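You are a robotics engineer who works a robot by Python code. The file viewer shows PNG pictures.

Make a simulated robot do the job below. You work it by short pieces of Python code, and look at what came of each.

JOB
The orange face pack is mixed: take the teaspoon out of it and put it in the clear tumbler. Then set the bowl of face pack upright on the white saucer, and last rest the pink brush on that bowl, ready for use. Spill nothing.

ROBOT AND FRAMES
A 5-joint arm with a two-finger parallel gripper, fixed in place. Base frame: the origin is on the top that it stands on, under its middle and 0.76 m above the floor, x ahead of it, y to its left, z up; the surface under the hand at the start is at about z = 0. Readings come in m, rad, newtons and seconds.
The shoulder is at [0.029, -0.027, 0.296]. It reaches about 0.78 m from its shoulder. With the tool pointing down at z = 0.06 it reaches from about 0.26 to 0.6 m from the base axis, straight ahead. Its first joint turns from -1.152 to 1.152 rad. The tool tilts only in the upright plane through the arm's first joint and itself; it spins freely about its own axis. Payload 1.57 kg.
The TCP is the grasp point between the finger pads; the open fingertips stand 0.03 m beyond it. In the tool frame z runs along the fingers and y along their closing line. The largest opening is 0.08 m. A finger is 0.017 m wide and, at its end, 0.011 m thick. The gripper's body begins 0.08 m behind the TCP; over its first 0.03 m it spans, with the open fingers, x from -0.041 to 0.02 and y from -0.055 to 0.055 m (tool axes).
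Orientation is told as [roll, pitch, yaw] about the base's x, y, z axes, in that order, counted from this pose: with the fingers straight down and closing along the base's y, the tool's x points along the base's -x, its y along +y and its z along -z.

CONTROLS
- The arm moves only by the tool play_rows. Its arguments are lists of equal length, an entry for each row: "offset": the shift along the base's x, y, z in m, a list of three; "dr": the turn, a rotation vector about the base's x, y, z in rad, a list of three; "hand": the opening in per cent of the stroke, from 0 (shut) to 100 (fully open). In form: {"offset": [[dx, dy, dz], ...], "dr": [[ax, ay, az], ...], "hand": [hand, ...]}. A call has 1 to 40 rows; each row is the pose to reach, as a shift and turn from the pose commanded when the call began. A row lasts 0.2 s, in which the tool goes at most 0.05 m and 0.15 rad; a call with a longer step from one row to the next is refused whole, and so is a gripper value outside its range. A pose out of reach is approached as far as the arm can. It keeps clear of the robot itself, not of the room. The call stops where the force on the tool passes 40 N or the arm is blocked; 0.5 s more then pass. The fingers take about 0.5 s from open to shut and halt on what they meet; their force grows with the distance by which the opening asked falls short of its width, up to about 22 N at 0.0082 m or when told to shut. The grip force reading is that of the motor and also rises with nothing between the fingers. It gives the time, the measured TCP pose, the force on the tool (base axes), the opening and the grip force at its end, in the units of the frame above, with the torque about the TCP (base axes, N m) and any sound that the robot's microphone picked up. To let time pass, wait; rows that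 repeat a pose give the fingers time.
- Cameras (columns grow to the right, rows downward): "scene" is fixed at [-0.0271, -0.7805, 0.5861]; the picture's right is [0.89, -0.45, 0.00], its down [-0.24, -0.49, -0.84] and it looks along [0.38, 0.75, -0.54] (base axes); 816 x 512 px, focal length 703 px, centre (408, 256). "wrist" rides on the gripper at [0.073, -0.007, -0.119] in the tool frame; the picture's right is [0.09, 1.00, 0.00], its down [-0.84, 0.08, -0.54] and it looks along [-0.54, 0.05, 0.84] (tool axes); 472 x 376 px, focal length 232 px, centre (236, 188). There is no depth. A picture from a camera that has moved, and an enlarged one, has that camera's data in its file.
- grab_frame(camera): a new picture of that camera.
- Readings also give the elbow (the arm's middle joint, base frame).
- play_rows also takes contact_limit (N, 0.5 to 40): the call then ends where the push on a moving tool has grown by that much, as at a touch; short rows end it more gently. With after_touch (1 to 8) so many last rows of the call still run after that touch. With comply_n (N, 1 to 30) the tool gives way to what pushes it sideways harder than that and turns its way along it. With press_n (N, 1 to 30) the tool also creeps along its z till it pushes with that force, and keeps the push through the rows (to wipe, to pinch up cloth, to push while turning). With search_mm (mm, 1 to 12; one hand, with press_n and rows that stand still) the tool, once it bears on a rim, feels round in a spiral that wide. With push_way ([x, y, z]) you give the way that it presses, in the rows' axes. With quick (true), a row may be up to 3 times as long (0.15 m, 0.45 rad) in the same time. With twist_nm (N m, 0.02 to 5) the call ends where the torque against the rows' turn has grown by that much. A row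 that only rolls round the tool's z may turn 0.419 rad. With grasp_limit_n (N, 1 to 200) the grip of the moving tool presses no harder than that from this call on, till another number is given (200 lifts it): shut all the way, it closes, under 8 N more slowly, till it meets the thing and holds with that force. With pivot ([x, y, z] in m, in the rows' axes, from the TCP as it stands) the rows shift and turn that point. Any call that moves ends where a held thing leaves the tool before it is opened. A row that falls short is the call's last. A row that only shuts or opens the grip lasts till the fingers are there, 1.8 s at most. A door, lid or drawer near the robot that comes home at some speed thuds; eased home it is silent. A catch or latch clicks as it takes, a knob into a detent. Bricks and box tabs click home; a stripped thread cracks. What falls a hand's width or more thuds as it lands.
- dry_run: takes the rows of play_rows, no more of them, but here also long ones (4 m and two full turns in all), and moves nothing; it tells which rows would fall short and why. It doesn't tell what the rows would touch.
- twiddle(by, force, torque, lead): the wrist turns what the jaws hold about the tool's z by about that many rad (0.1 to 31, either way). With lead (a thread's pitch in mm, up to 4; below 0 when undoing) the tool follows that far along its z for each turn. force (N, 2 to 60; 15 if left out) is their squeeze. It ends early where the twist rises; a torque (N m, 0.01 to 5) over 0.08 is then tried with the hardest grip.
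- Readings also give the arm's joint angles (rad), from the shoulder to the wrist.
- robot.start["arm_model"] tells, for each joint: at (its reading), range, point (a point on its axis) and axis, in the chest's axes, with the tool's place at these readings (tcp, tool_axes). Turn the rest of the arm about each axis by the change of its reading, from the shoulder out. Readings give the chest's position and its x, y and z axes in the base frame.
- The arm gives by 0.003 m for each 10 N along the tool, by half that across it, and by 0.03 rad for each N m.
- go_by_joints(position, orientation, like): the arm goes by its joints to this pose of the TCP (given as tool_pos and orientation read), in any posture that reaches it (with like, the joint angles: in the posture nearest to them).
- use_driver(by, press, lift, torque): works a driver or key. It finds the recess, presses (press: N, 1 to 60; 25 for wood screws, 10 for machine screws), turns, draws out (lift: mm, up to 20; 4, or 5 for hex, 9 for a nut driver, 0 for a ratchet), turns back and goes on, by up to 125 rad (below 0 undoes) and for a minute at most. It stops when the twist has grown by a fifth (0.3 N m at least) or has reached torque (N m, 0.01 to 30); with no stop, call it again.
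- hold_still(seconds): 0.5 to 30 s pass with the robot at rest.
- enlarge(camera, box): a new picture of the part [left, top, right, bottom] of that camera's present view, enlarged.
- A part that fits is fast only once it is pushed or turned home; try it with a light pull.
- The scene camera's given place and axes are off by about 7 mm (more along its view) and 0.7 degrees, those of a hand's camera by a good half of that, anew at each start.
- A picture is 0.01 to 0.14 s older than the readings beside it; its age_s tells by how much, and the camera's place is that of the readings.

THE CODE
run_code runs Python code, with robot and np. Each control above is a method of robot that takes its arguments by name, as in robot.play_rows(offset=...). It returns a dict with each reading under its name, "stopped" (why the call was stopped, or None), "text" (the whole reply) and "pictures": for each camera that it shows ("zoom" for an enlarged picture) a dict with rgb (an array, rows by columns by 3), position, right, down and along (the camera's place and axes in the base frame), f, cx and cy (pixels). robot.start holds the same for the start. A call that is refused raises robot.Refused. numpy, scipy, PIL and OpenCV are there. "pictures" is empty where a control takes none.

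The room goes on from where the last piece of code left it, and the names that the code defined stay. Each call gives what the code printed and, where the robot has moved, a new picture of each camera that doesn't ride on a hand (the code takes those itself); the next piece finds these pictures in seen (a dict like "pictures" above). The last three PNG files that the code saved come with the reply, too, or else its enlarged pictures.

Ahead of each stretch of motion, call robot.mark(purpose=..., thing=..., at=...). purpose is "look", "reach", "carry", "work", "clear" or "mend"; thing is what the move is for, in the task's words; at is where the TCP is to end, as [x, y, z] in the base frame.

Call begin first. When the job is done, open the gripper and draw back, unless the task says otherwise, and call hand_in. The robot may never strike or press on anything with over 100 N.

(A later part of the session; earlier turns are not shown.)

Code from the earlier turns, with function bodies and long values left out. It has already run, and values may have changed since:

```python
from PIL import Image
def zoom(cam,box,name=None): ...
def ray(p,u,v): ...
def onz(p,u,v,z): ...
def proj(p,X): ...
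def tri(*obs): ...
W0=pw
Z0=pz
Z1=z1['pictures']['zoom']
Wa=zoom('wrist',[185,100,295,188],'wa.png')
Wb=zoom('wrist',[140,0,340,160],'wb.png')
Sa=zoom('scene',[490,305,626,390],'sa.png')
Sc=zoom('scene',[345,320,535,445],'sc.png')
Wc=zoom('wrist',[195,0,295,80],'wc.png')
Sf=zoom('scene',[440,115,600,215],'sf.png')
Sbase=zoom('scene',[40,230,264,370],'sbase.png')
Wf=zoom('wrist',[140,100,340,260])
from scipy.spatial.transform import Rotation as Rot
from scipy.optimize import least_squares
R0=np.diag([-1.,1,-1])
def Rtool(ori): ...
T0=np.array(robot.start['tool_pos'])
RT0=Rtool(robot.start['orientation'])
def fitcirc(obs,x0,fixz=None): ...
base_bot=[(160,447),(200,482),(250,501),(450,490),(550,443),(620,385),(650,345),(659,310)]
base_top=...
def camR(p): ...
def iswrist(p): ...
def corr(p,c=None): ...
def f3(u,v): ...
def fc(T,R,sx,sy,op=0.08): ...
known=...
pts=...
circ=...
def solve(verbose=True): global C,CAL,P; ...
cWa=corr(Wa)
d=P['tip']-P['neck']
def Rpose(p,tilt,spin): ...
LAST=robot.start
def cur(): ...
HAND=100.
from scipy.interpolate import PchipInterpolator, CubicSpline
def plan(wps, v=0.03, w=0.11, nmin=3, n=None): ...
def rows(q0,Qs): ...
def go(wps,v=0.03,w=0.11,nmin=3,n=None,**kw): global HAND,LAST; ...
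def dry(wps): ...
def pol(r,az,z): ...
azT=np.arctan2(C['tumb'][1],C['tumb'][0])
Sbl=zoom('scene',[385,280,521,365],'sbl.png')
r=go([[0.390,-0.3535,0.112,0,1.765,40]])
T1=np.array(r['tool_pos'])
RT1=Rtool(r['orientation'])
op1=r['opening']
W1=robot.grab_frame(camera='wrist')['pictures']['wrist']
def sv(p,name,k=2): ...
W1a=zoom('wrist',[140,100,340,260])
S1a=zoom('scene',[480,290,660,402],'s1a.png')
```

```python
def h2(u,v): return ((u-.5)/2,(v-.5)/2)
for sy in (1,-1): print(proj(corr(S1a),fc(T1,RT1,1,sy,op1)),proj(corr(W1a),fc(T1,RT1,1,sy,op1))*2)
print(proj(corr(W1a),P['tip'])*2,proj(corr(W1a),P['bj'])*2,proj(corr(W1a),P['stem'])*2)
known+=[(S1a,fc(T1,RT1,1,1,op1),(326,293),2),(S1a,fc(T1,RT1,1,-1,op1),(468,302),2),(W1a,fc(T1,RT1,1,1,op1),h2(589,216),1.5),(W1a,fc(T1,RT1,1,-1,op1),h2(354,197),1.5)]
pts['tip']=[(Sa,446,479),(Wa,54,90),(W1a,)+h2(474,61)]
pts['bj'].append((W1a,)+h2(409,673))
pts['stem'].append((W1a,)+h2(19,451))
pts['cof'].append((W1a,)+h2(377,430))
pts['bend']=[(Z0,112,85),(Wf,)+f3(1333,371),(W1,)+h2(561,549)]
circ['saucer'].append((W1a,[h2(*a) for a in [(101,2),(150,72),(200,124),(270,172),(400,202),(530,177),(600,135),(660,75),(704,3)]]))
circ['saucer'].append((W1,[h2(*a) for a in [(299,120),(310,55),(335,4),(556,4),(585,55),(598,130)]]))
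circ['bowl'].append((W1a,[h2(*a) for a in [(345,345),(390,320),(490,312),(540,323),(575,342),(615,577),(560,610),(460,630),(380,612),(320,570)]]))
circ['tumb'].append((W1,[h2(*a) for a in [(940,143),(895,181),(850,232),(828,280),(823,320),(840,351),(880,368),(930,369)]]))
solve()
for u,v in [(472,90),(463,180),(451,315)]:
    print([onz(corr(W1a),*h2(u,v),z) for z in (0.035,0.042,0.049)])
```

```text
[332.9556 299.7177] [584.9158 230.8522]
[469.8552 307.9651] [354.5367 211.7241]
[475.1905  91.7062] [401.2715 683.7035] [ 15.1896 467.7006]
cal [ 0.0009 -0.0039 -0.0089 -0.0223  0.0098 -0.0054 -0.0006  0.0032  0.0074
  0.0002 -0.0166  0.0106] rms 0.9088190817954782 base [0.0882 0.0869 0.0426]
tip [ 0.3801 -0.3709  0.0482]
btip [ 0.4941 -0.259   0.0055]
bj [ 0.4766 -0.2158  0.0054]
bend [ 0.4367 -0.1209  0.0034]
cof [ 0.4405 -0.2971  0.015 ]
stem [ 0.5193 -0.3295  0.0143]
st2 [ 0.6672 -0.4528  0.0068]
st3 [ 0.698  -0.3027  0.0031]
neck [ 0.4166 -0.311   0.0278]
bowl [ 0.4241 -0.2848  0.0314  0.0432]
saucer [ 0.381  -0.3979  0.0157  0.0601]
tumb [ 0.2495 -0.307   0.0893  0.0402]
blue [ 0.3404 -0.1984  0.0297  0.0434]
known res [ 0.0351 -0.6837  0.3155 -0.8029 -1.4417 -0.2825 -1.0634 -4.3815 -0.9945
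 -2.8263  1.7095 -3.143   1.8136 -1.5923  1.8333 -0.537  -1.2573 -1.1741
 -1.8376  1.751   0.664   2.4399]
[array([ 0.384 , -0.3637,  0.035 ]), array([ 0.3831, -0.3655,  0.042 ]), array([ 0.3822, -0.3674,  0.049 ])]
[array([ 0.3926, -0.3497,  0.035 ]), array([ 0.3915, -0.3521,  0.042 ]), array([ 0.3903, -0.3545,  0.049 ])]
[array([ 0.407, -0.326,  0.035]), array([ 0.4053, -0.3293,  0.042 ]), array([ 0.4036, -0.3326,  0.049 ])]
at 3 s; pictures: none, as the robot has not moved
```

```python
fing=[(Sf,T0,RT0,1,1,.08,(211,248),3),(Sf,T0,RT0,-1,1,.08,(285,231),3),(Sf,T0,RT0,1,-1,.08,(457,434),3),
(Wf,T0,RT0,1,1,.08,f3(1135,347),1.2),(Wf,T0,RT0,-1,1,.08,f3(1097,499),1.5),(Wf,T0,RT0,1,-1,.08,f3(270,279),1.2),(Wf,T0,RT0,-1,-1,.08,f3(280,437),1.5),
(S1a,T1,RT1,1,1,op1,(326,293),2.5),(S1a,T1,RT1,1,-1,op1,(468,302),2.5),(W1a,T1,RT1,1,1,op1,h2(589,216),1.2),(W1a,T1,RT1,1,-1,op1,h2(354,197),1.2)]
def solve(verbose=True):
    global CAL,P,C,FG
    pn=list(pts);cn=list(circ)
    x0=[np.zeros(12)]
    for n in pn: x0.append(tri(*pts[n])[0])
    for n in cn:
        p,pp=circ[n][0]; X=np.mean([onz(p,u,v,0.04) for u,v in pp],0); x0.append(np.r_[X,0.04])
    x0.append([0.088,0.088,0.045,0,0,0,0]);x0=np.concatenate(x0)
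    def res(x,lab=False):
        c=x[:12];r={'prior':c/np.array([.005,.005,.012,.009,.009,.009,.003,.003,.007,.005,.005,.005])}
        cache={}
        def cc(p):
            if id(p) not in cache: cache[id(p)]=corr(p,c)
            return cache[id(p)]
        g=x[-4:];r['g']=g/np.array([0.001,0.002,0.001,0.002])
        r['fing']=np.concatenate([(proj(cc(p),T+R@np.array([sx*(0.0085+g[0])+g[1],sy*(op/2+g[2]),0.03+g[3]]))-uv)/s for p,T,R,sx,sy,op,uv,s in fing])
        i=12
        for n in pn:
            X=x[i:i+3];i+=3
            r[n]=np.concatenate([(proj(cc(p),X)-(u,v))/p['f']*np.linalg.norm(X-p['position'])/0.0008 for p,u,v in pts[n]])
        def cr(p,pp,cx,s):
            q=cc(p); return np.array([np.hypot(*(onz(q,u,v,cx[2])[:2]-cx[:2]))-cx[3] for u,v in pp])/s
        for n in cn:
            cx=x[i:i+4];i+=4
            r[n]=np.concatenate([cr(p,pp,cx,0.0012) for p,pp in circ[n]])
        r['bb']=cr(Sbase,base_bot,np.array([0,0,0,x[i]]),0.002)
        r['bt']=cr(Sbase,base_top,np.array([0,0,x[i+2],x[i+1]]),0.0015)
        r['b']=np.array([(x[i]-x[i+1]-0.001)/0.001])
        return r if lab else np.concatenate(list(r.values()))
    s=least_squares(res,x0,x_scale=0.01,loss='soft_l1');x=s.x
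    CAL=x[:12];i=12;P={};C={};FG=x[-4:]
    for n in pn:P[n]=x[i:i+3];i+=3
    for n in cn:C[n]=x[i:i+4];i+=4
    if verbose:
        r=res(x,True)
        print('cal',CAL,'rms',np.sqrt(np.mean(s.fun**2)),'base,g',x[i:])
        for n in P:print(n,P[n],np.round(r[n],1))
        for n in C:print(n,C[n],np.abs(r[n]).max())
        print('fing',np.round(r['fing'],1),np.round(r['bb'],1),np.round(r['bt'],1))
solve()
for u,v in [(472,90),(463,180),(451,315)]:
    print([onz(corr(W1a),*h2(u,v),z) for z in (0.035,0.042,0.049)])
```

```text
cal [ 0.0023  0.0002 -0.0092 -0.0175  0.0083 -0.0049 -0.0008  0.0034  0.0071
  0.0005 -0.0156  0.0084] rms 0.7951054258358894 base,g [ 0.0881  0.087   0.0429  0.0004 -0.0013  0.001   0.0015]
tip [ 0.3803 -0.371   0.0479] [ 1.  -0.1  0.2 -1.  -0.   0.3]
btip [ 0.4939 -0.2588  0.0058] [-0.2  0.1 -0.1  0.2]
bj [ 0.4762 -0.2157  0.0059] [-0.1  0.  -0.  -0.3 -0.3  0.2]
bend [ 0.4363 -0.1208  0.0037] [-0.2 -1.5 -0.1 -1.2 -1.1 -0.1]
cof [ 0.4404 -0.297   0.0151] [ 0.3  0.4 -0.1  0.3  0.6  0.3]
stem [ 0.5194 -0.3293  0.0144] [ 0.1  0.  -0.1  0.1  0.2  0. ]
st2 [ 0.6673 -0.4522  0.0065] [-0.3  0.3 -0.1  0.5]
st3 [ 0.6981 -0.302   0.0031] [-0.  0. -0.  0.]
neck [ 0.4166 -0.311   0.0278] [-0.6  0.2 -0.3  0.5]
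bowl [ 0.424  -0.2848  0.0317  0.0432] 1.1578887672325744
saucer [ 0.3811 -0.3979  0.0154  0.0602] 2.097999038227546
tumb [ 0.2493 -0.3074  0.0893  0.0402] 1.9771003173450301
blue [ 0.34   -0.1987  0.0305  0.0433] 4.078844531473236
fing [-0.5 -0.6  0.9 -0.9 -0.3  0.6 -0.  -4.5 -0.4 -1.   1.  -3.8  0.9 -0.2
 -0.7 -0.3  0.  -0.7 -0.1  2.9 -1.3  3.2] [ 0.3  0.5  0.6 -0.  -1.  -1.   0.   0.3] [-0.3 -0.   0.  -0.1  0.2  0.  -0.1  0.5  0.2 -0.7 -0.3  0.1  0.2  0.3
 -0.1]
[array([ 0.3841, -0.3637,  0.035 ]), array([ 0.3832, -0.3656,  0.042 ]), array([ 0.3824, -0.3675,  0.049 ])]
[array([ 0.3927, -0.3497,  0.035 ]), array([ 0.3916, -0.3521,  0.042 ]), array([ 0.3904, -0.3545,  0.049 ])]
[array([ 0.4071, -0.3259,  0.035 ]), array([ 0.4054, -0.3292,  0.042 ]), array([ 0.4037, -0.3325,  0.049 ])]
at 3 s; pictures: none, as the robot has not moved
```

```python
for p,T,R in [(W0,T0,RT0),(Wf,T0,RT0),(Wa,T0,RT0),(W1,T1,RT1),(W1a,T1,RT1)]:
    print(R.T@(p['position']-T),(R.T@camR(p)).T.ravel(),p['f'],p['cx'],p['cy'],p['age_s'])
```

```text
[ 0.0727 -0.0052 -0.1197] [ 0.0907  0.9959  0.0025 -0.8362  0.0775 -0.5429 -0.5409  0.0471  0.8398] 232.3 236.0 188.0 0.032
[ 0.0727 -0.0052 -0.1197] [ 0.0907  0.9959  0.0025 -0.8362  0.0775 -0.5429 -0.5409  0.0471  0.8398] 546.0 226.6 206.8 0.032
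[ 0.0727 -0.0052 -0.1197] [ 0.0907  0.9959  0.0025 -0.8362  0.0775 -0.5429 -0.5409  0.0471  0.8398] 992.8 218.9 376.0 0.032
[ 0.0747 -0.0061 -0.1182] [ 0.0944  0.9955 -0.0022 -0.8349  0.078  -0.5449 -0.5423  0.0533  0.8385] 232.3 236.0 188.0 0.033
[ 0.0747 -0.0061 -0.1182] [ 0.0944  0.9955 -0.0022 -0.8349  0.078  -0.5449 -0.5423  0.0533  0.8385] 546.0 226.6 206.8 0.033
at 3 s; pictures: none, as the robot has not moved
```

```python
AM=robot.start['arm_model']
def fk(r):
    q=np.array(r['joint angles']);p=np.array(AM['tcp']);R=np.array(AM['tool_axes']).T
    for i in range(6,-1,-1):
        a=np.array(AM['axis'][i])
        if np.linalg.norm(a)<.5: continue
        M=Rot.from_rotvec(a*(q[i]-AM['at'][i])).as_matrix();o=np.array(AM['point'][i])
        p=o+M@(p-o);R=M@R
    return p+np.array([0,0,0.296]),Rot.from_matrix(R@R0.T).as_euler('xyz')
print(fk(robot.start),T0);print(fk(LAST),T1,LAST['orientation'])
MT=np.array([0.073,-0.007,-0.119]);MR=Rot.from_matrix([RT0.T@camR(W0),RT1.T@camR(W1)]).mean().as_matrix()
def tie(p,T=None,R=None):
    if T is None: T=np.array(LAST['tool_pos']);R=Rtool(LAST['orientation'])
    if 'orig' not in p: p['orig']={k:p[k] for k in ('position','right','down','along')}
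    p['position']=T+R@MT;p['right'],p['down'],p['along']=(R@MR).T
    return p
for p in (W0,Wa,Wb,Wc,Wf): tie(p,T0,RT0)
for p in (W1,W1a): tie(p,T1,RT1)
solve()
for u,v in [(472,90),(463,180),(451,315)]:
    print([onz(corr(W1a),*h2(u,v),z) for z in (0.035,0.042,0.049)])
```

```text
(array([ 0.3277, -0.3077,  0.313 ]), array([-0.0005, -0.0005,  0.0001])) [ 0.3272 -0.3074  0.3129]
(array([ 0.3905, -0.353 ,  0.1114]), array([ 0.0012, -0.0002,  1.0301])) [ 0.3906 -0.3534  0.111 ] [0.001, 0.001, 1.028]
cal [ 0.0053  0.0009 -0.0078 -0.0162  0.0048 -0.0057 -0.0001  0.0026  0.0084
 -0.0025 -0.0114  0.0064] rms 0.5905448019823675 base,g [ 0.088   0.087   0.043  -0.0002 -0.0014  0.0007  0.0015]
tip [ 0.3814 -0.3693  0.0469] [ 0.8 -0.1  0.2 -0.9 -0.   0.2]
btip [ 0.4949 -0.2564  0.0047] [-0.3  0.1 -0.1  0.3]
bj [ 0.4771 -0.2134  0.0049] [-0.2 -0.1 -0.1 -0.  -0.2 -0. ]
bend [ 0.4368 -0.1187  0.0033] [-0.3 -1.7 -0.1 -0.7 -0.8 -0.3]
cof [ 0.4415 -0.2949  0.0141] [ 0.2  0.4 -0.1  0.4  0.7  0.2]
stem [ 0.5209 -0.3268  0.013 ] [ 0.2  0.1 -0.2  0.3  0.5  0. ]
st2 [ 0.67   -0.449   0.0044] [-0.3  0.3 -0.1  0.4]
st3 [ 0.7005 -0.2983  0.0011] [ 0.1 -0.1  0.  -0.2]
neck [ 0.4175 -0.3092  0.0269] [-0.7  0.2 -0.3  0.6]
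bowl [ 0.4248 -0.2829  0.031   0.0431] 0.9412523968920067
saucer [ 0.3825 -0.396   0.0143  0.0602] 1.8606932131438998
tumb [ 0.2502 -0.3067  0.089   0.0402] 1.6448916871199146
blue [ 0.3403 -0.1977  0.0305  0.0433] 4.253472801125519
fing [ 0.3 -0.6  0.1 -0.5 -0.1  0.2 -0.1 -0.5 -0.2 -0.2  0.4 -0.6  0.2 -0.
 -0.3  0.1 -0.2 -0.2  0.   0.3 -0.5  0.4] [ 0.3  0.5  0.5 -0.1 -1.1 -1.   0.   0.2] [-0.2 -0.1 -0.  -0.2  0.2  0.  -0.   0.5  0.2 -0.7 -0.3  0.1  0.2  0.3
 -0. ]
[array([ 0.3851, -0.3621,  0.035 ]), array([ 0.3842, -0.364 ,  0.042 ]), array([ 0.3834, -0.3659,  0.049 ])]
[array([ 0.3937, -0.3482,  0.035 ]), array([ 0.3925, -0.3506,  0.042 ]), array([ 0.3914, -0.353 ,  0.049 ])]
[array([ 0.408 , -0.3244,  0.035 ]), array([ 0.4063, -0.3277,  0.042 ]), array([ 0.4046, -0.331 ,  0.049 ])]
at 3 s; pictures: none, as the robot has not moved
```

```python
robot.mark(purpose='reach',thing='teaspoon',at=[0.3897,-0.3555,0.0665])
r=go([[0.3897,-0.3555,0.0665,0,1.768,32]],v=0.02)
def grip(h,n=1,**kw):
    global LAST,HAND
    r=robot.play_rows(offset=[[0,0,0]]*n,dr=[[0,0,0]]*n,hand=[h]*n,**kw);LAST=r;HAND=h;print(r['text']);return r
def wz(box,name=None,k=2):
    p=tie(zoom('wrist',box))
    if name: sv(p,name,k)
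    return p
W2a=wz([170,100,310,212],'w2a.png')
r=grip(0,grasp_limit_n=14)
W2b=wz([170,100,310,212],'w2b.png')
S2a=zoom('scene',[480,310,660,422],'s2a.png')
```

```text
time_s: 4.8
tool_pos: [0.3898, -0.3551, 0.0676]
orientation: [0.0, 0.001, 1.028]
force: [0.0, 0.7, -0.4]
moment: [-0.05, 0.0, -0.04]
opening: 0.0269
grip_force: 0.1
joint angles: [0.738, 0.939, 0.0, 1.216, 0.0, 0.986, -1.768]
elbow: [0.1935, -0.1767, 0.4284]
joints allow a turn about the tool's z of: [4.712, -1.222]
chest position: [0.0003, 0.0004, 0.2949]
chest axes: [[1.0, 0.0, 0.0], [0.0, 1.0, 0.0], [0.0, 0.0, 1.0]]
cur [ 0.3898 -0.3551  0.0676  0.0002  1.7668]
time_s: 5.9
tool_pos: [0.3897, -0.3552, 0.0675]
orientation: [0.0, 0.001, 1.028]
force: [-0.2, -0.2, -0.4]
mean force: [-0.03, -0.2, 0.15]
moment: [0.02, -0.01, 0.0]
opening: 0.0097
grip_force: 13.6
joint angles: [0.738, 0.939, 0.0, 1.216, 0.0, 0.986, -1.768]
elbow: [0.1935, -0.1767, 0.4284]
joints allow a turn about the tool's z of: [4.712, -1.222]
chest position: [0.0003, 0.0004, 0.2949]
chest axes: [[1.0, 0.0, 0.0], [0.0, 1.0, 0.0], [0.0, 0.0, 1.0]]
at 6 s; pictures: scene, w2a.png, w2b.png, s2a.png
```

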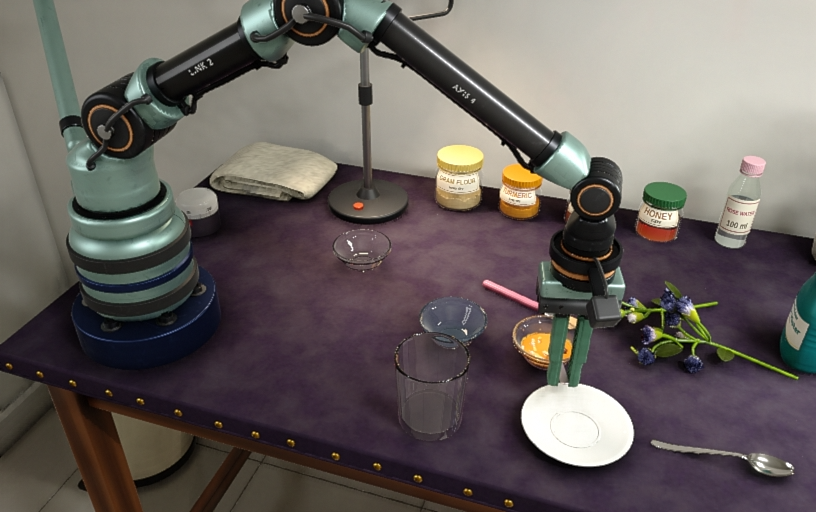

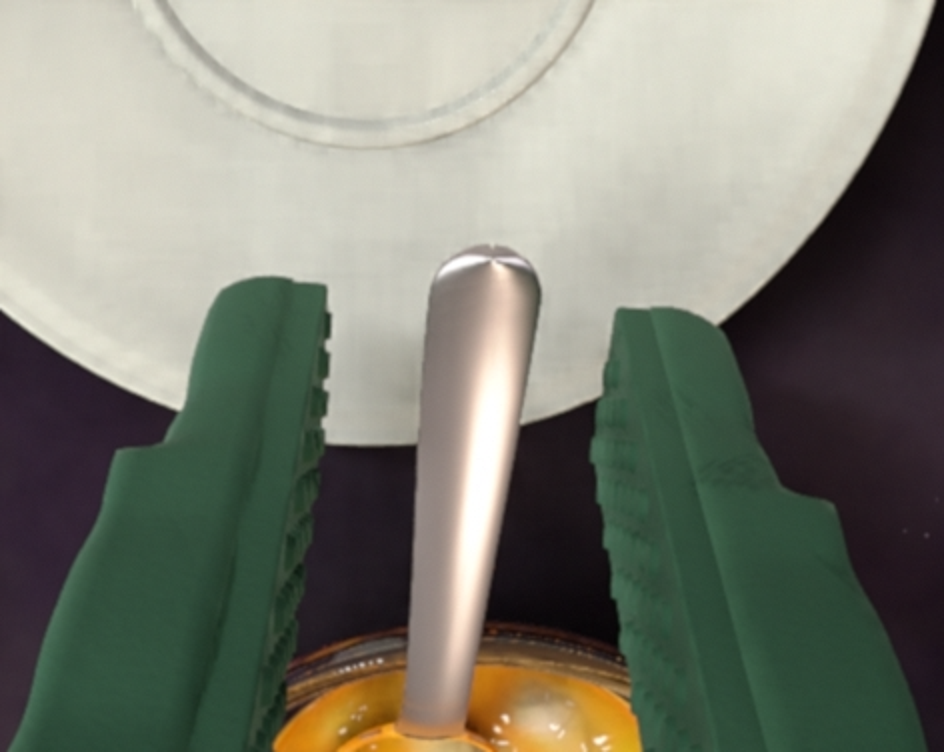

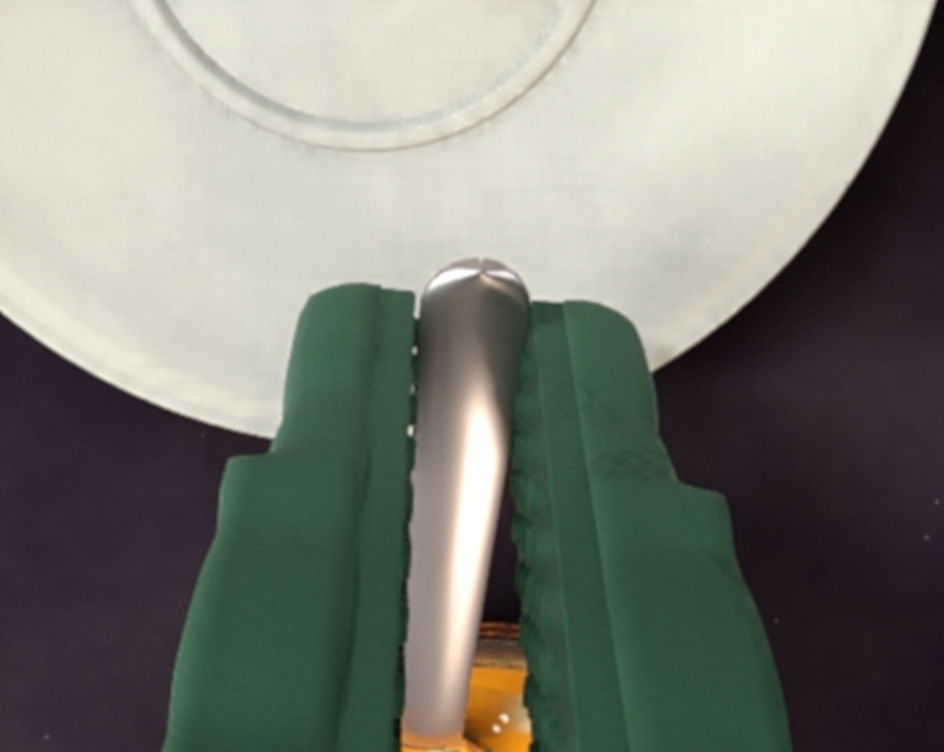

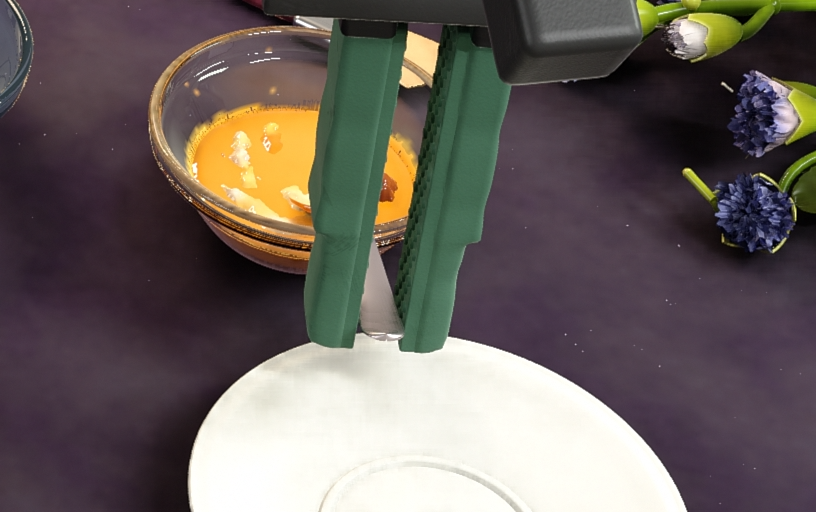

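```python
robot.mark(purpose='carry',thing='teaspoon',at=[0.3897,-0.3552,0.125])
r=go([[0.3897,-0.3552,0.125,0,1.768,0]],v=0.012)
T3=np.array(r['tool_pos']);RT3=Rtool(r['orientation'])
W3=wz([140,90,340,250],'w3.png')
S3=zoom('scene',[470,270,660,390],'s3.png')
```

```text
time_s: 8.0
tool_pos: [0.3897, -0.356, 0.1245]
orientation: [0.0, 0.001, 1.028]
force: [-0.2, 0.0, -0.7]
moment: [0.0, -0.03, -0.03]
opening: 0.0097
grip_force: 13.5
joint angles: [0.738, 0.829, 0.0, 1.201, 0.0, 1.112, -1.768]
elbow: [0.1818, -0.1662, 0.4532]
joints allow a turn about the tool's z of: [4.712, -1.222]
chest position: [0.0003, 0.0004, 0.2949]
chest axes: [[1.0, 0.0, 0.0], [0.0, 1.0, 0.0], [0.0, 0.0, 1.0]]
cur [ 0.3897 -0.356   0.1245  0.0002  1.7682]
at 8 s; pictures: scene, w3.png, s3.png
```

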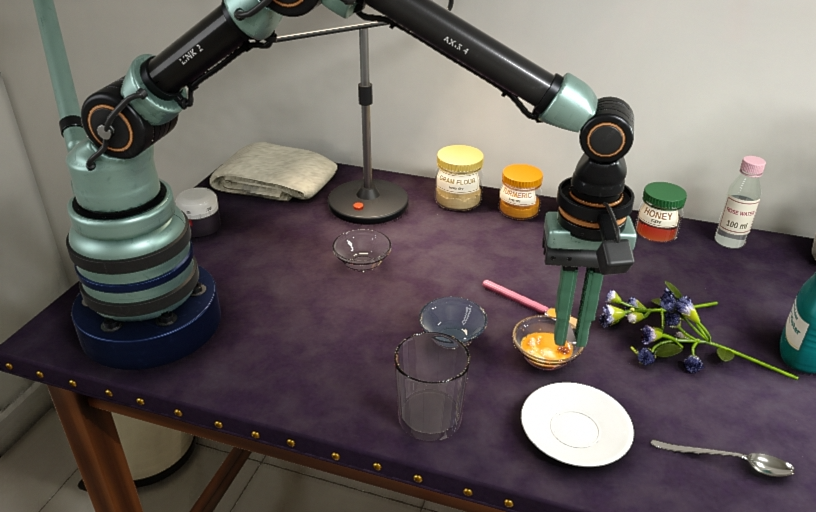

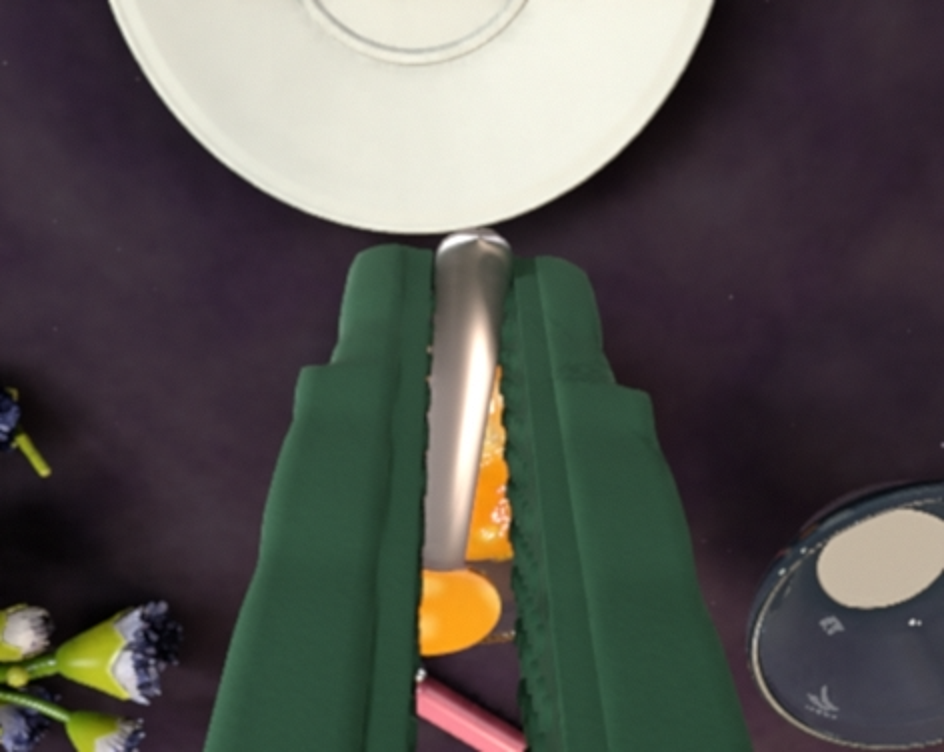

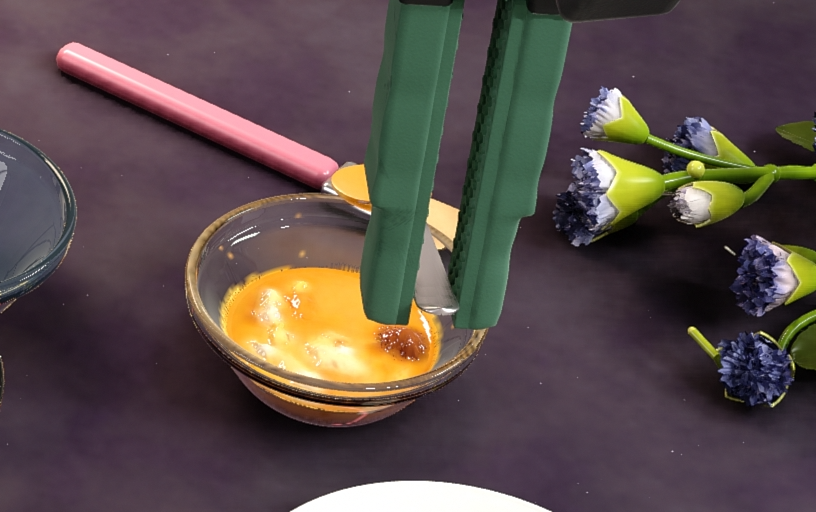

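```python
def ontool(p,u,v,T,R,y=0):
    o,d=ray(corr(p),u,v);o=R.T@(o-T);d=R.T@d
    return o,d
o,d=ontool(W3,*h2(440,655),T3,RT3)
for z in (0.05,0.055,0.06,0.065):
    X=o+d*(z-o[2])/d[2];print(X,proj(corr(S3),T3+RT3@X))
X,e=tri((corr(W3),)+h2(476,231),(corr(S3),440,313));print(RT3.T@(X-T3),e)
X,e=tri((corr(W3),)+h2(501,608),(corr(S3),332,182));print(RT3.T@(X-T3),e)
sp_tip=np.array([-0.09,-0.002,0.06]);sp_end=np.array([0.014,0,0.02])
rT=np.hypot(*C['tumb'][:2]);azT=np.arctan2(C['tumb'][1],C['tumb'][0]);print(rT,azT)
for t in (0.6,0.7,0.8):
    R=Rpose([1,0,0],t,2.95);print(t,R@sp_tip,R@sp_end,R@np.array([0,0,0.024]))
tb=[(Sc,[(251,375),(268,325),(310,293),(365,283),(420,294),(465,330),(486,385),(470,428),(425,457),(365,465),(305,453),(265,420)]),(Wc,[(119,125),(130,60),(165,17),(290,22),(320,70),(330,125),(315,190),(280,235),(220,254),(160,232),(128,180)])]
print(fitcirc([(corr(p),q) for p,q in tb],[.25,-.3,.01,.03]))
```

```text
[-0.0868  0.0022  0.05  ] [373.831  156.8255]
[-0.0915  0.0025  0.055 ] [369.0018 160.594 ]
[-0.0962  0.0027  0.06  ] [364.2486 164.3032]
[-0.1008  0.003   0.065 ] [359.5696 167.9545]
[ 0.0152 -0.0001  0.0189] [0.0001462960909258832, 0.00014629609092577407]
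[-0.0757  0.014   0.0518] [0.0008188081326523954, 0.0008188081326524275]
0.39582002758998225 -0.8864471958508544
0.6 [-0.0387  0.0191 -0.0992] [ 0.0226 -0.0027 -0.0087] [ 0.0136  0.     -0.0198]
0.7 [-0.0286  0.0191 -0.1026] [ 0.0234 -0.0027 -0.0064] [ 0.0155  0.     -0.0184]
0.8 [-0.0182  0.0191 -0.1049] [ 0.0239 -0.0027 -0.0041] [ 0.0172  0.     -0.0167]
(array([ 0.2496, -0.3072,  0.0093,  0.0332]), np.float64(0.0006883435591274927))
at 8 s; pictures: none, as the robot has not moved
```

```python
sp_tip=np.array([-0.095,0.003,0.058]);sp_end=np.array([0.015,0,0.019])
er=np.array([np.cos(azT),np.sin(azT),0]);et=np.array([-np.sin(azT),np.cos(azT),0]);cT=np.r_[C['tumb'][:2],0]
H=cT+0.013*er-0.009*et+[0,0,0.215]
wps=[[0.345,-0.35,0.195,0.25,2.3,0],list(H)+[0.75,2.93,0]]
q0,Qs=plan(wps,v=0.022,w=0.085)
for q in Qs:
    X=q[:3]+Rpose(q[:3],q[3],q[4])@sp_tip;print(q[:5],X,round(np.linalg.norm((X-cT)[:2]),3))
print(robot.dry_run(**rows(q0,Qs))['text'])
```

```text
[ 0.3888 -0.356   0.1269  0.0054  1.7827] [ 0.4344 -0.2727  0.0688] 0.187
[ 0.386  -0.3559  0.1342  0.0213  1.826 ] [ 0.429  -0.2715  0.0757] 0.182
[ 0.3811 -0.3555  0.1461  0.0494  1.8976] [ 0.4196 -0.2697  0.0866] 0.173
[ 0.3747 -0.3548  0.1596  0.0856  1.9823] [ 0.4079 -0.268   0.0983] 0.162
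[ 0.3678 -0.3538  0.1718  0.1243  2.0657] [ 0.3958 -0.2667  0.1083] 0.151
[ 0.3604 -0.3526  0.1821  0.1654  2.1477] [ 0.3834 -0.2661  0.1159] 0.139
[ 0.3525 -0.3513  0.1901  0.2087  2.2281] [ 0.3709 -0.2661  0.1208] 0.127
[ 0.3443 -0.3499  0.1953  0.2541  2.3069] [ 0.3584 -0.2668  0.1226] 0.115
[ 0.3355 -0.3482  0.1992  0.3021  2.3844] [ 0.3458 -0.2679  0.1226] 0.103
[ 0.3261 -0.346   0.2027  0.353   2.461 ] [ 0.3329 -0.2694  0.1221] 0.091
[ 0.3161 -0.3433  0.2059  0.4068  2.5364] [ 0.3199 -0.2713  0.1211] 0.078
[ 0.3055 -0.3402  0.2087  0.4633  2.6108] [ 0.3068 -0.2736  0.1196] 0.066
[ 0.2944 -0.3368  0.2111  0.5226  2.684 ] [ 0.2937 -0.2763  0.1176] 0.053
[ 0.2828 -0.333   0.2129  0.5844  2.7559] [ 0.2805 -0.2794  0.1154] 0.041
[ 0.2706 -0.329   0.2142  0.6488  2.8266] [ 0.2672 -0.283   0.1129] 0.029
[ 0.2601 -0.3254  0.2148  0.7044  2.8844] [ 0.2561 -0.2863  0.1107] 0.021
[ 0.2537 -0.3232  0.215   0.7385  2.9187] [ 0.2494 -0.2885  0.1093] 0.018
[ 0.2515 -0.3225  0.215   0.75    2.93  ] [ 0.2471 -0.2892  0.1088] 0.018
every row is in reach
at 8 s; pictures: scene
```

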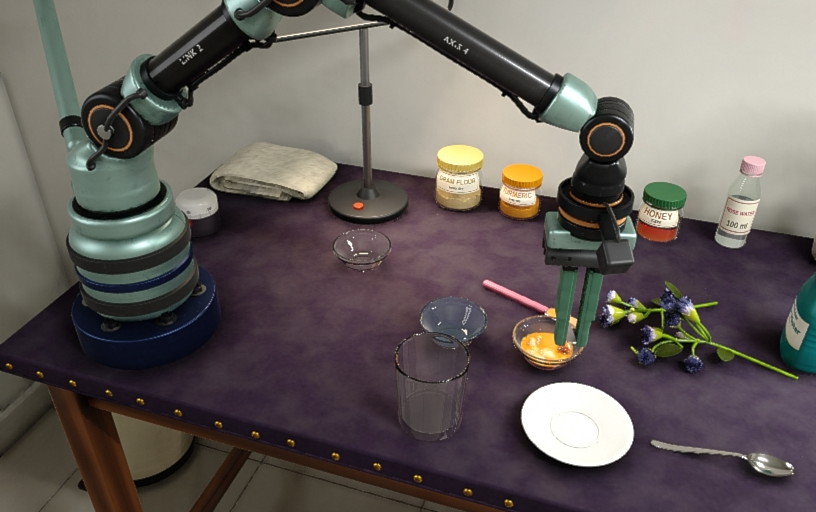

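```python
robot.mark(purpose='carry',thing='teaspoon',at=[float(H[0]),float(H[1]),0.117])
wps=[[0.345,-0.35,0.195,0.18,2.3,0],[H[0],H[1],0.218,0.75,2.93,0]]
r=go(wps,v=0.022,w=0.085)
T4=np.array(r['tool_pos']);RT4=Rtool(r['orientation'])
W4=wz([130,90,350,266],'w4.png')
S4=zoom('scene',[290,230,580,450],'s4.png')
print(proj(corr(S4),T4+RT4@sp_tip),proj(corr(S4),T4+RT4@sp_end))
```

```text
time_s: 12.2
tool_pos: [0.2489, -0.3222, 0.2179]
orientation: [-0.19, 0.728, 1.949]
force: [-0.4, -0.2, 0.0]
moment: [0.01, -0.02, 0.01]
opening: 0.0097
grip_force: 13.4
joint angles: [0.909, -0.187, 0.0, 2.457, 0.0, 0.124, -2.932]
elbow: [0.0092, -0.0108, 0.5544]
joints allow a turn about the tool's z of: [5.934, 0.0]
chest position: [0.0003, 0.0004, 0.2949]
chest axes: [[1.0, 0.0, 0.0], [0.0, 1.0, 0.0], [0.0, 0.0, 1.0]]
cur [ 0.2489 -0.3222  0.2179  0.748   2.9341]
[373.7132 237.1625] [478.4663 105.4492]
at 12 s; pictures: scene, w4.png, s4.png
```

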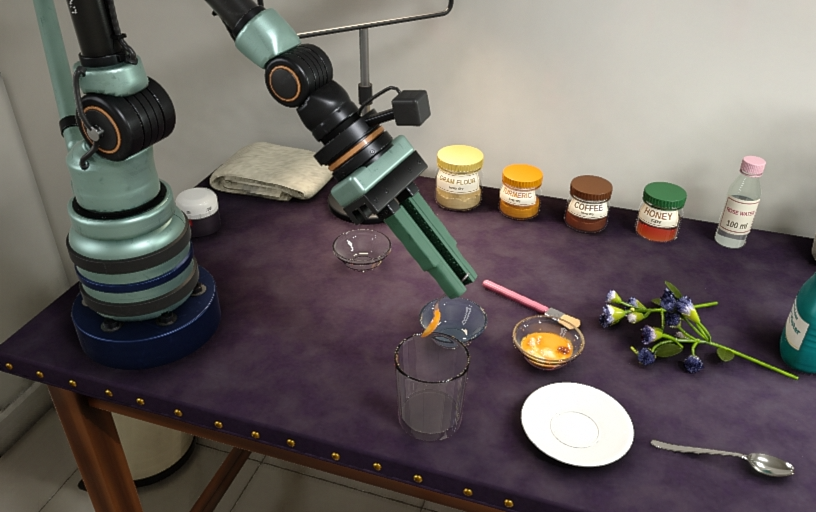

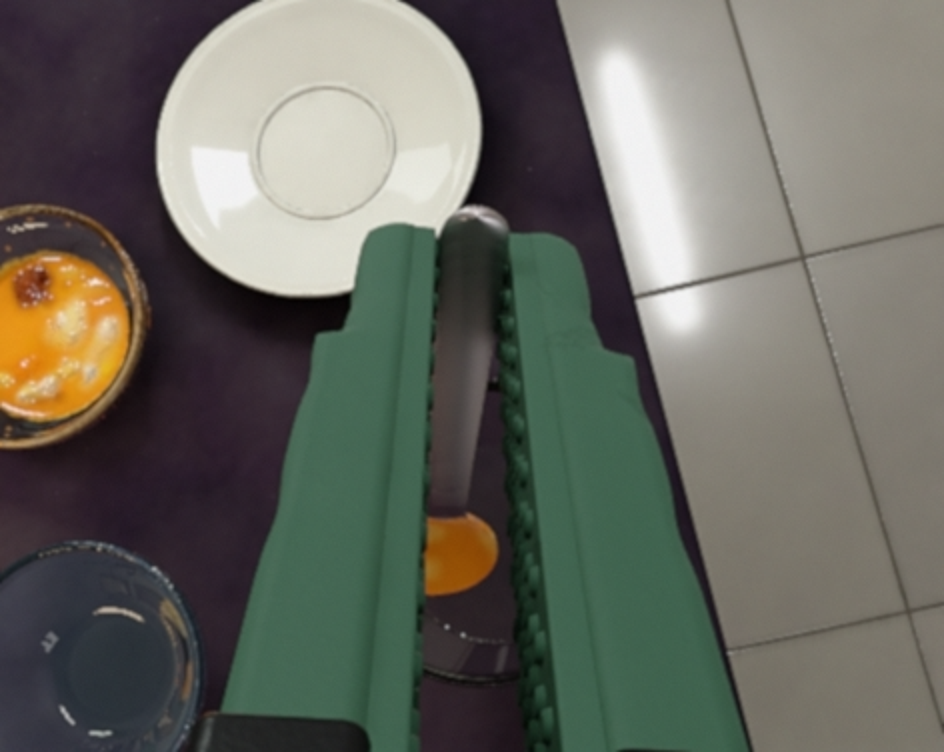

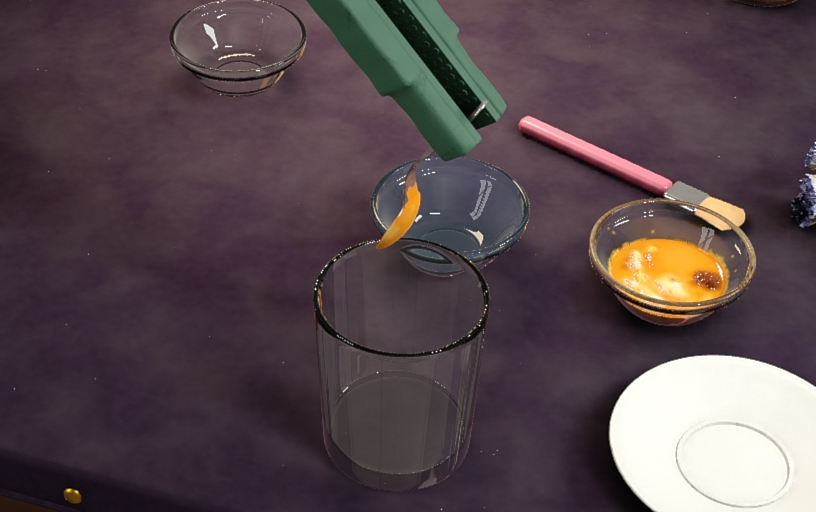

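```python
circ['saucer'].append((W4,[h2(*a) for a in [(156,140),(168,85),(200,34),(240,8),(420,12),(460,55),(482,130),(470,190),(345,294),(305,298),(240,282),(185,230),(162,182)]]))
circ['bowl'].append((W4,[h2(*a) for a in [(3,207),(40,204),(90,217),(130,255),(150,315),(135,375),(95,423),(50,445),(10,449)]]))
circ['tumb'].append((W4,[h2(*a) for a in [(430,674),(470,683),(510,683),(494,381)]]))
circ['blue'].append((W4,[h2(*a) for a in [(3,574),(40,548),(90,540),(140,555),(180,592),(204,650),(205,700)]]))
circ['blue'][0]=(Sbl,[(204,230),(215,185),(255,140),(320,111),(400,101),(480,111),(560,148),(603,197),(614,245)])
pts['cof'].append((W4,)+h2(34,285))
solve()
X,e=tri((corr(W4),)+h2(440,595),(corr(S4),378,248));print(X,RT4.T@(X-T4),e,(X-cT)@er,(X-cT)@et)
X2,e=tri((corr(W4),)+h2(476,207),(corr(S4),484,102));print(X2,RT4.T@(X2-T4),e,(X2-cT)@er,(X2-cT)@et)
print(fitcirc([(corr(p),q) for p,q in tb],[.25,-.3,.01,.03]))
for sx in (1,-1):
  for y in (0.021,-0.021):
    F=T4+RT4@np.array([sx*.0085,y,0.031])-cT;print(F@er,F@et,F[2]-T4[2],np.hypot(*F[:2]))
```

```text
cal [ 0.0015  0.0029 -0.009  -0.0148  0.009  -0.0056  0.0006  0.0012  0.0079
 -0.0044 -0.0155  0.0083] rms 0.5534318963222652 base,g [ 0.0883  0.0871  0.0421 -0.0001 -0.0005  0.0008  0.0024]
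tip [ 0.3808 -0.3701  0.0461] [ 0.9 -0.1  0.2 -0.8  0.1  0.2]
btip [ 0.4946 -0.2576  0.0045] [-0.4  0.1 -0.2  0.4]
bj [ 0.4772 -0.2145  0.0047] [-0.1 -0.1 -0.   0.3  0.1 -0.2]
bend [ 0.437  -0.1198  0.0031] [-0.2 -1.8 -0.1 -0.4 -0.4 -0.5]
cof [ 0.441  -0.2959  0.0136] [ 0.1  0.5 -0.1  0.4  1.1 -0.  -0.4 -0.1]
stem [ 0.5206 -0.3282  0.0128] [ 0.2  0.  -0.2  0.5  0.8 -0.1]
st2 [ 0.6693 -0.4511  0.0046] [-0.2  0.2 -0.1  0.4]
st3 [ 0.7003 -0.3004  0.0014] [ 0.  -0.   0.  -0.1]
neck [ 0.417  -0.3101  0.0264] [-0.8  0.2 -0.3  0.6]
bowl [ 0.4244 -0.2837  0.0302  0.0434] 0.9952268529852284
saucer [ 0.382  -0.3969  0.0134  0.0604] 1.8709250995088749
tumb [ 0.2495 -0.307   0.088   0.0401] 1.9409542124716799
blue [ 0.3395 -0.1988  0.0312  0.0429] 1.1784618006583047
fing [-0.2 -0.5 -0.4 -0.4 -0.2  0.2 -0.2 -0.8 -0.2 -0.2  0.6 -0.1  0.5  0.4
 -0.1  0.2  0.1 -0.2  0.1  0.2 -0.7  0.6] [ 0.2  0.6  0.8  0.3 -0.8 -0.9  0.   0.1] [-0.3 -0.1  0.  -0.1  0.3  0.1 -0.   0.4  0.1 -0.9 -0.5  0.   0.2  0.3
 -0.1]
[ 0.2467 -0.2887  0.1029] [-0.1004  0.0021  0.0654] [0.0004912893525170482, 0.00049128935251706] -0.016231460113788846 0.008635326046405236
[ 0.2617 -0.3442  0.2149] [ 0.0168 -0.0001  0.0193] [0.00013909186365675558, 0.00013909186365673436] 0.03632630451006328 -0.014835070613702397
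(array([ 0.2489, -0.3075,  0.0083,  0.0333]), np.float64(0.0006854800817863622))
0.0346067001682067 -0.03372269137852131 -0.020030213697012328 0.04832021947739014
0.04200467983552164 0.007194390165926934 -0.014108868011531078 0.04261633933064012
0.022506170748473706 -0.029897923737232265 -0.031341638905726055 0.03742209996187827
0.029904150415788613 0.01101915780721604 -0.025420293220244805 0.03186973565736686
at 12 s; pictures: none, as the robot has not moved
```

```python
G=T4-0.002*er+0.003*et
robot.mark(purpose='carry',thing='teaspoon',at=[float(G[0]),float(G[1]),0.1235])
r=go([[G[0],G[1],0.133,0.75,2.93,0]],v=0.018)
r=go([[G[0],G[1],0.1235,0.75,2.93,0]],n=3,contact_limit=1.5)
T5=np.array(r['tool_pos']);RT5=Rtool(r['orientation'])
W5=wz([130,90,350,266],'w5.png')
S5=zoom('scene',[330,310,550,448],'s5.png')
spt=np.array([-0.1004,0.0021,0.0654]);print(T5+RT5@spt,proj(corr(S5),T5+RT5@spt))
```

```text
time_s: 14.1
tool_pos: [0.253, -0.3187, 0.1345]
orientation: [-0.197, 0.728, 1.95]
force: [-0.2, 0.8, -0.8]
moment: [-0.02, -0.03, -0.01]
opening: 0.0097
grip_force: 13.2
joint angles: [0.901, 0.136, 0.0, 2.52, 0.0, -0.264, -2.925]
elbow: [0.0594, -0.0768, 0.5498]
joints allow a turn about the tool's z of: [5.934, 0.0]
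chest position: [0.0003, 0.0004, 0.2949]
chest axes: [[1.0, 0.0, 0.0], [0.0, 1.0, 0.0], [0.0, 0.0, 1.0]]
cur [ 0.253  -0.3187  0.1345  0.7494  2.9252]
time_s: 15.1
tool_pos: [0.2484, -0.3185, 0.1229]
orientation: [-0.192, 0.73, 1.949]
force: [0.2, -0.6, 0.3]
moment: [0.01, 0.02, -0.02]
opening: 0.0097
grip_force: 13.1
joint angles: [0.909, 0.185, 0.0, 2.525, 0.0, -0.318, -2.932]
elbow: [0.0672, -0.0897, 0.546]
joints allow a turn about the tool's z of: [5.934, 0.0]
chest position: [0.0003, 0.0004, 0.2949]
chest axes: [[1.0, 0.0, 0.0], [0.0, 1.0, 0.0], [0.0, 0.0, 1.0]]
cur [ 0.2484 -0.3185  0.1229  0.7503  2.9311]
[ 0.2464 -0.2852  0.0078] [330.5674 329.6678]
at 15 s; pictures: scene, w5.png, s5.png
```

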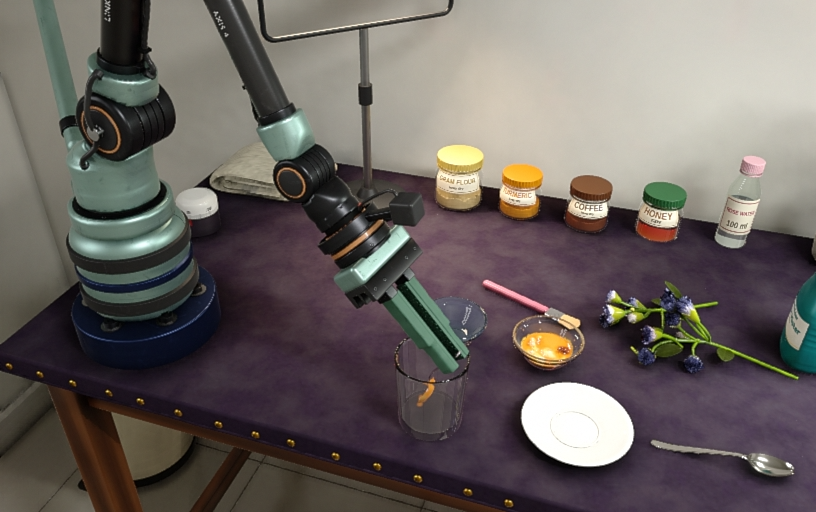

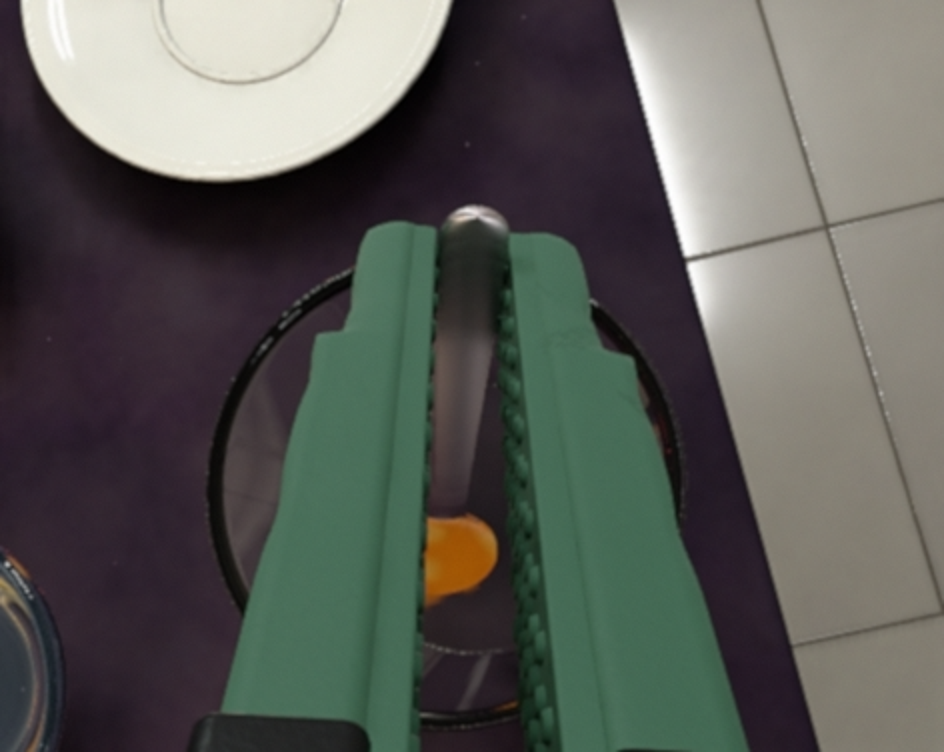

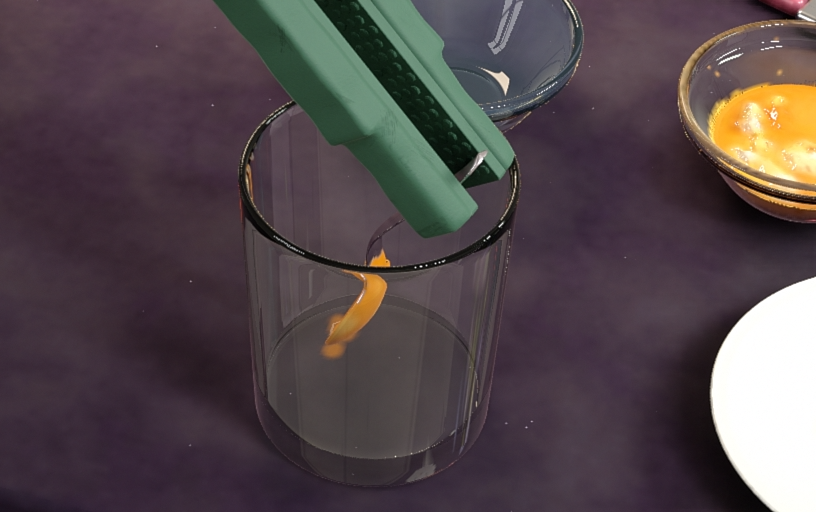

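```python
robot.mark(purpose='clear',thing='teaspoon',at=[float(a) for a in T5])
r=robot.play_rows(offset=[[0,0,0]]*2,dr=[[0,0,0]]*2,hand=[20,28]);LAST=r;HAND=28.;print(r['text'])
W6=wz([130,90,350,266],'w6.png')
S6=zoom('scene',[330,310,550,448],'s6.png')
S6b=zoom('scene',[485,300,621,385],'s6b.png')
```

```text
time_s: 15.9
tool_pos: [0.2483, -0.3185, 0.1229]
orientation: [-0.19, 0.73, 1.949]
force: [0.2, -0.6, 0.3]
mean force: [0.08, 0.01, 0.2]
moment: [-0.01, -0.03, 0.03]
opening: 0.0228
grip_force: 0.1
joint angles: [0.909, 0.185, 0.0, 2.525, 0.0, -0.318, -2.932]
elbow: [0.0672, -0.0897, 0.546]
joints allow a turn about the tool's z of: [5.934, 0.0]
chest position: [0.0003, 0.0004, 0.2949]
chest axes: [[1.0, 0.0, 0.0], [0.0, 1.0, 0.0], [0.0, 0.0, 1.0]]
at 16 s; pictures: scene, w6.png, s6.png, s6b.png
```

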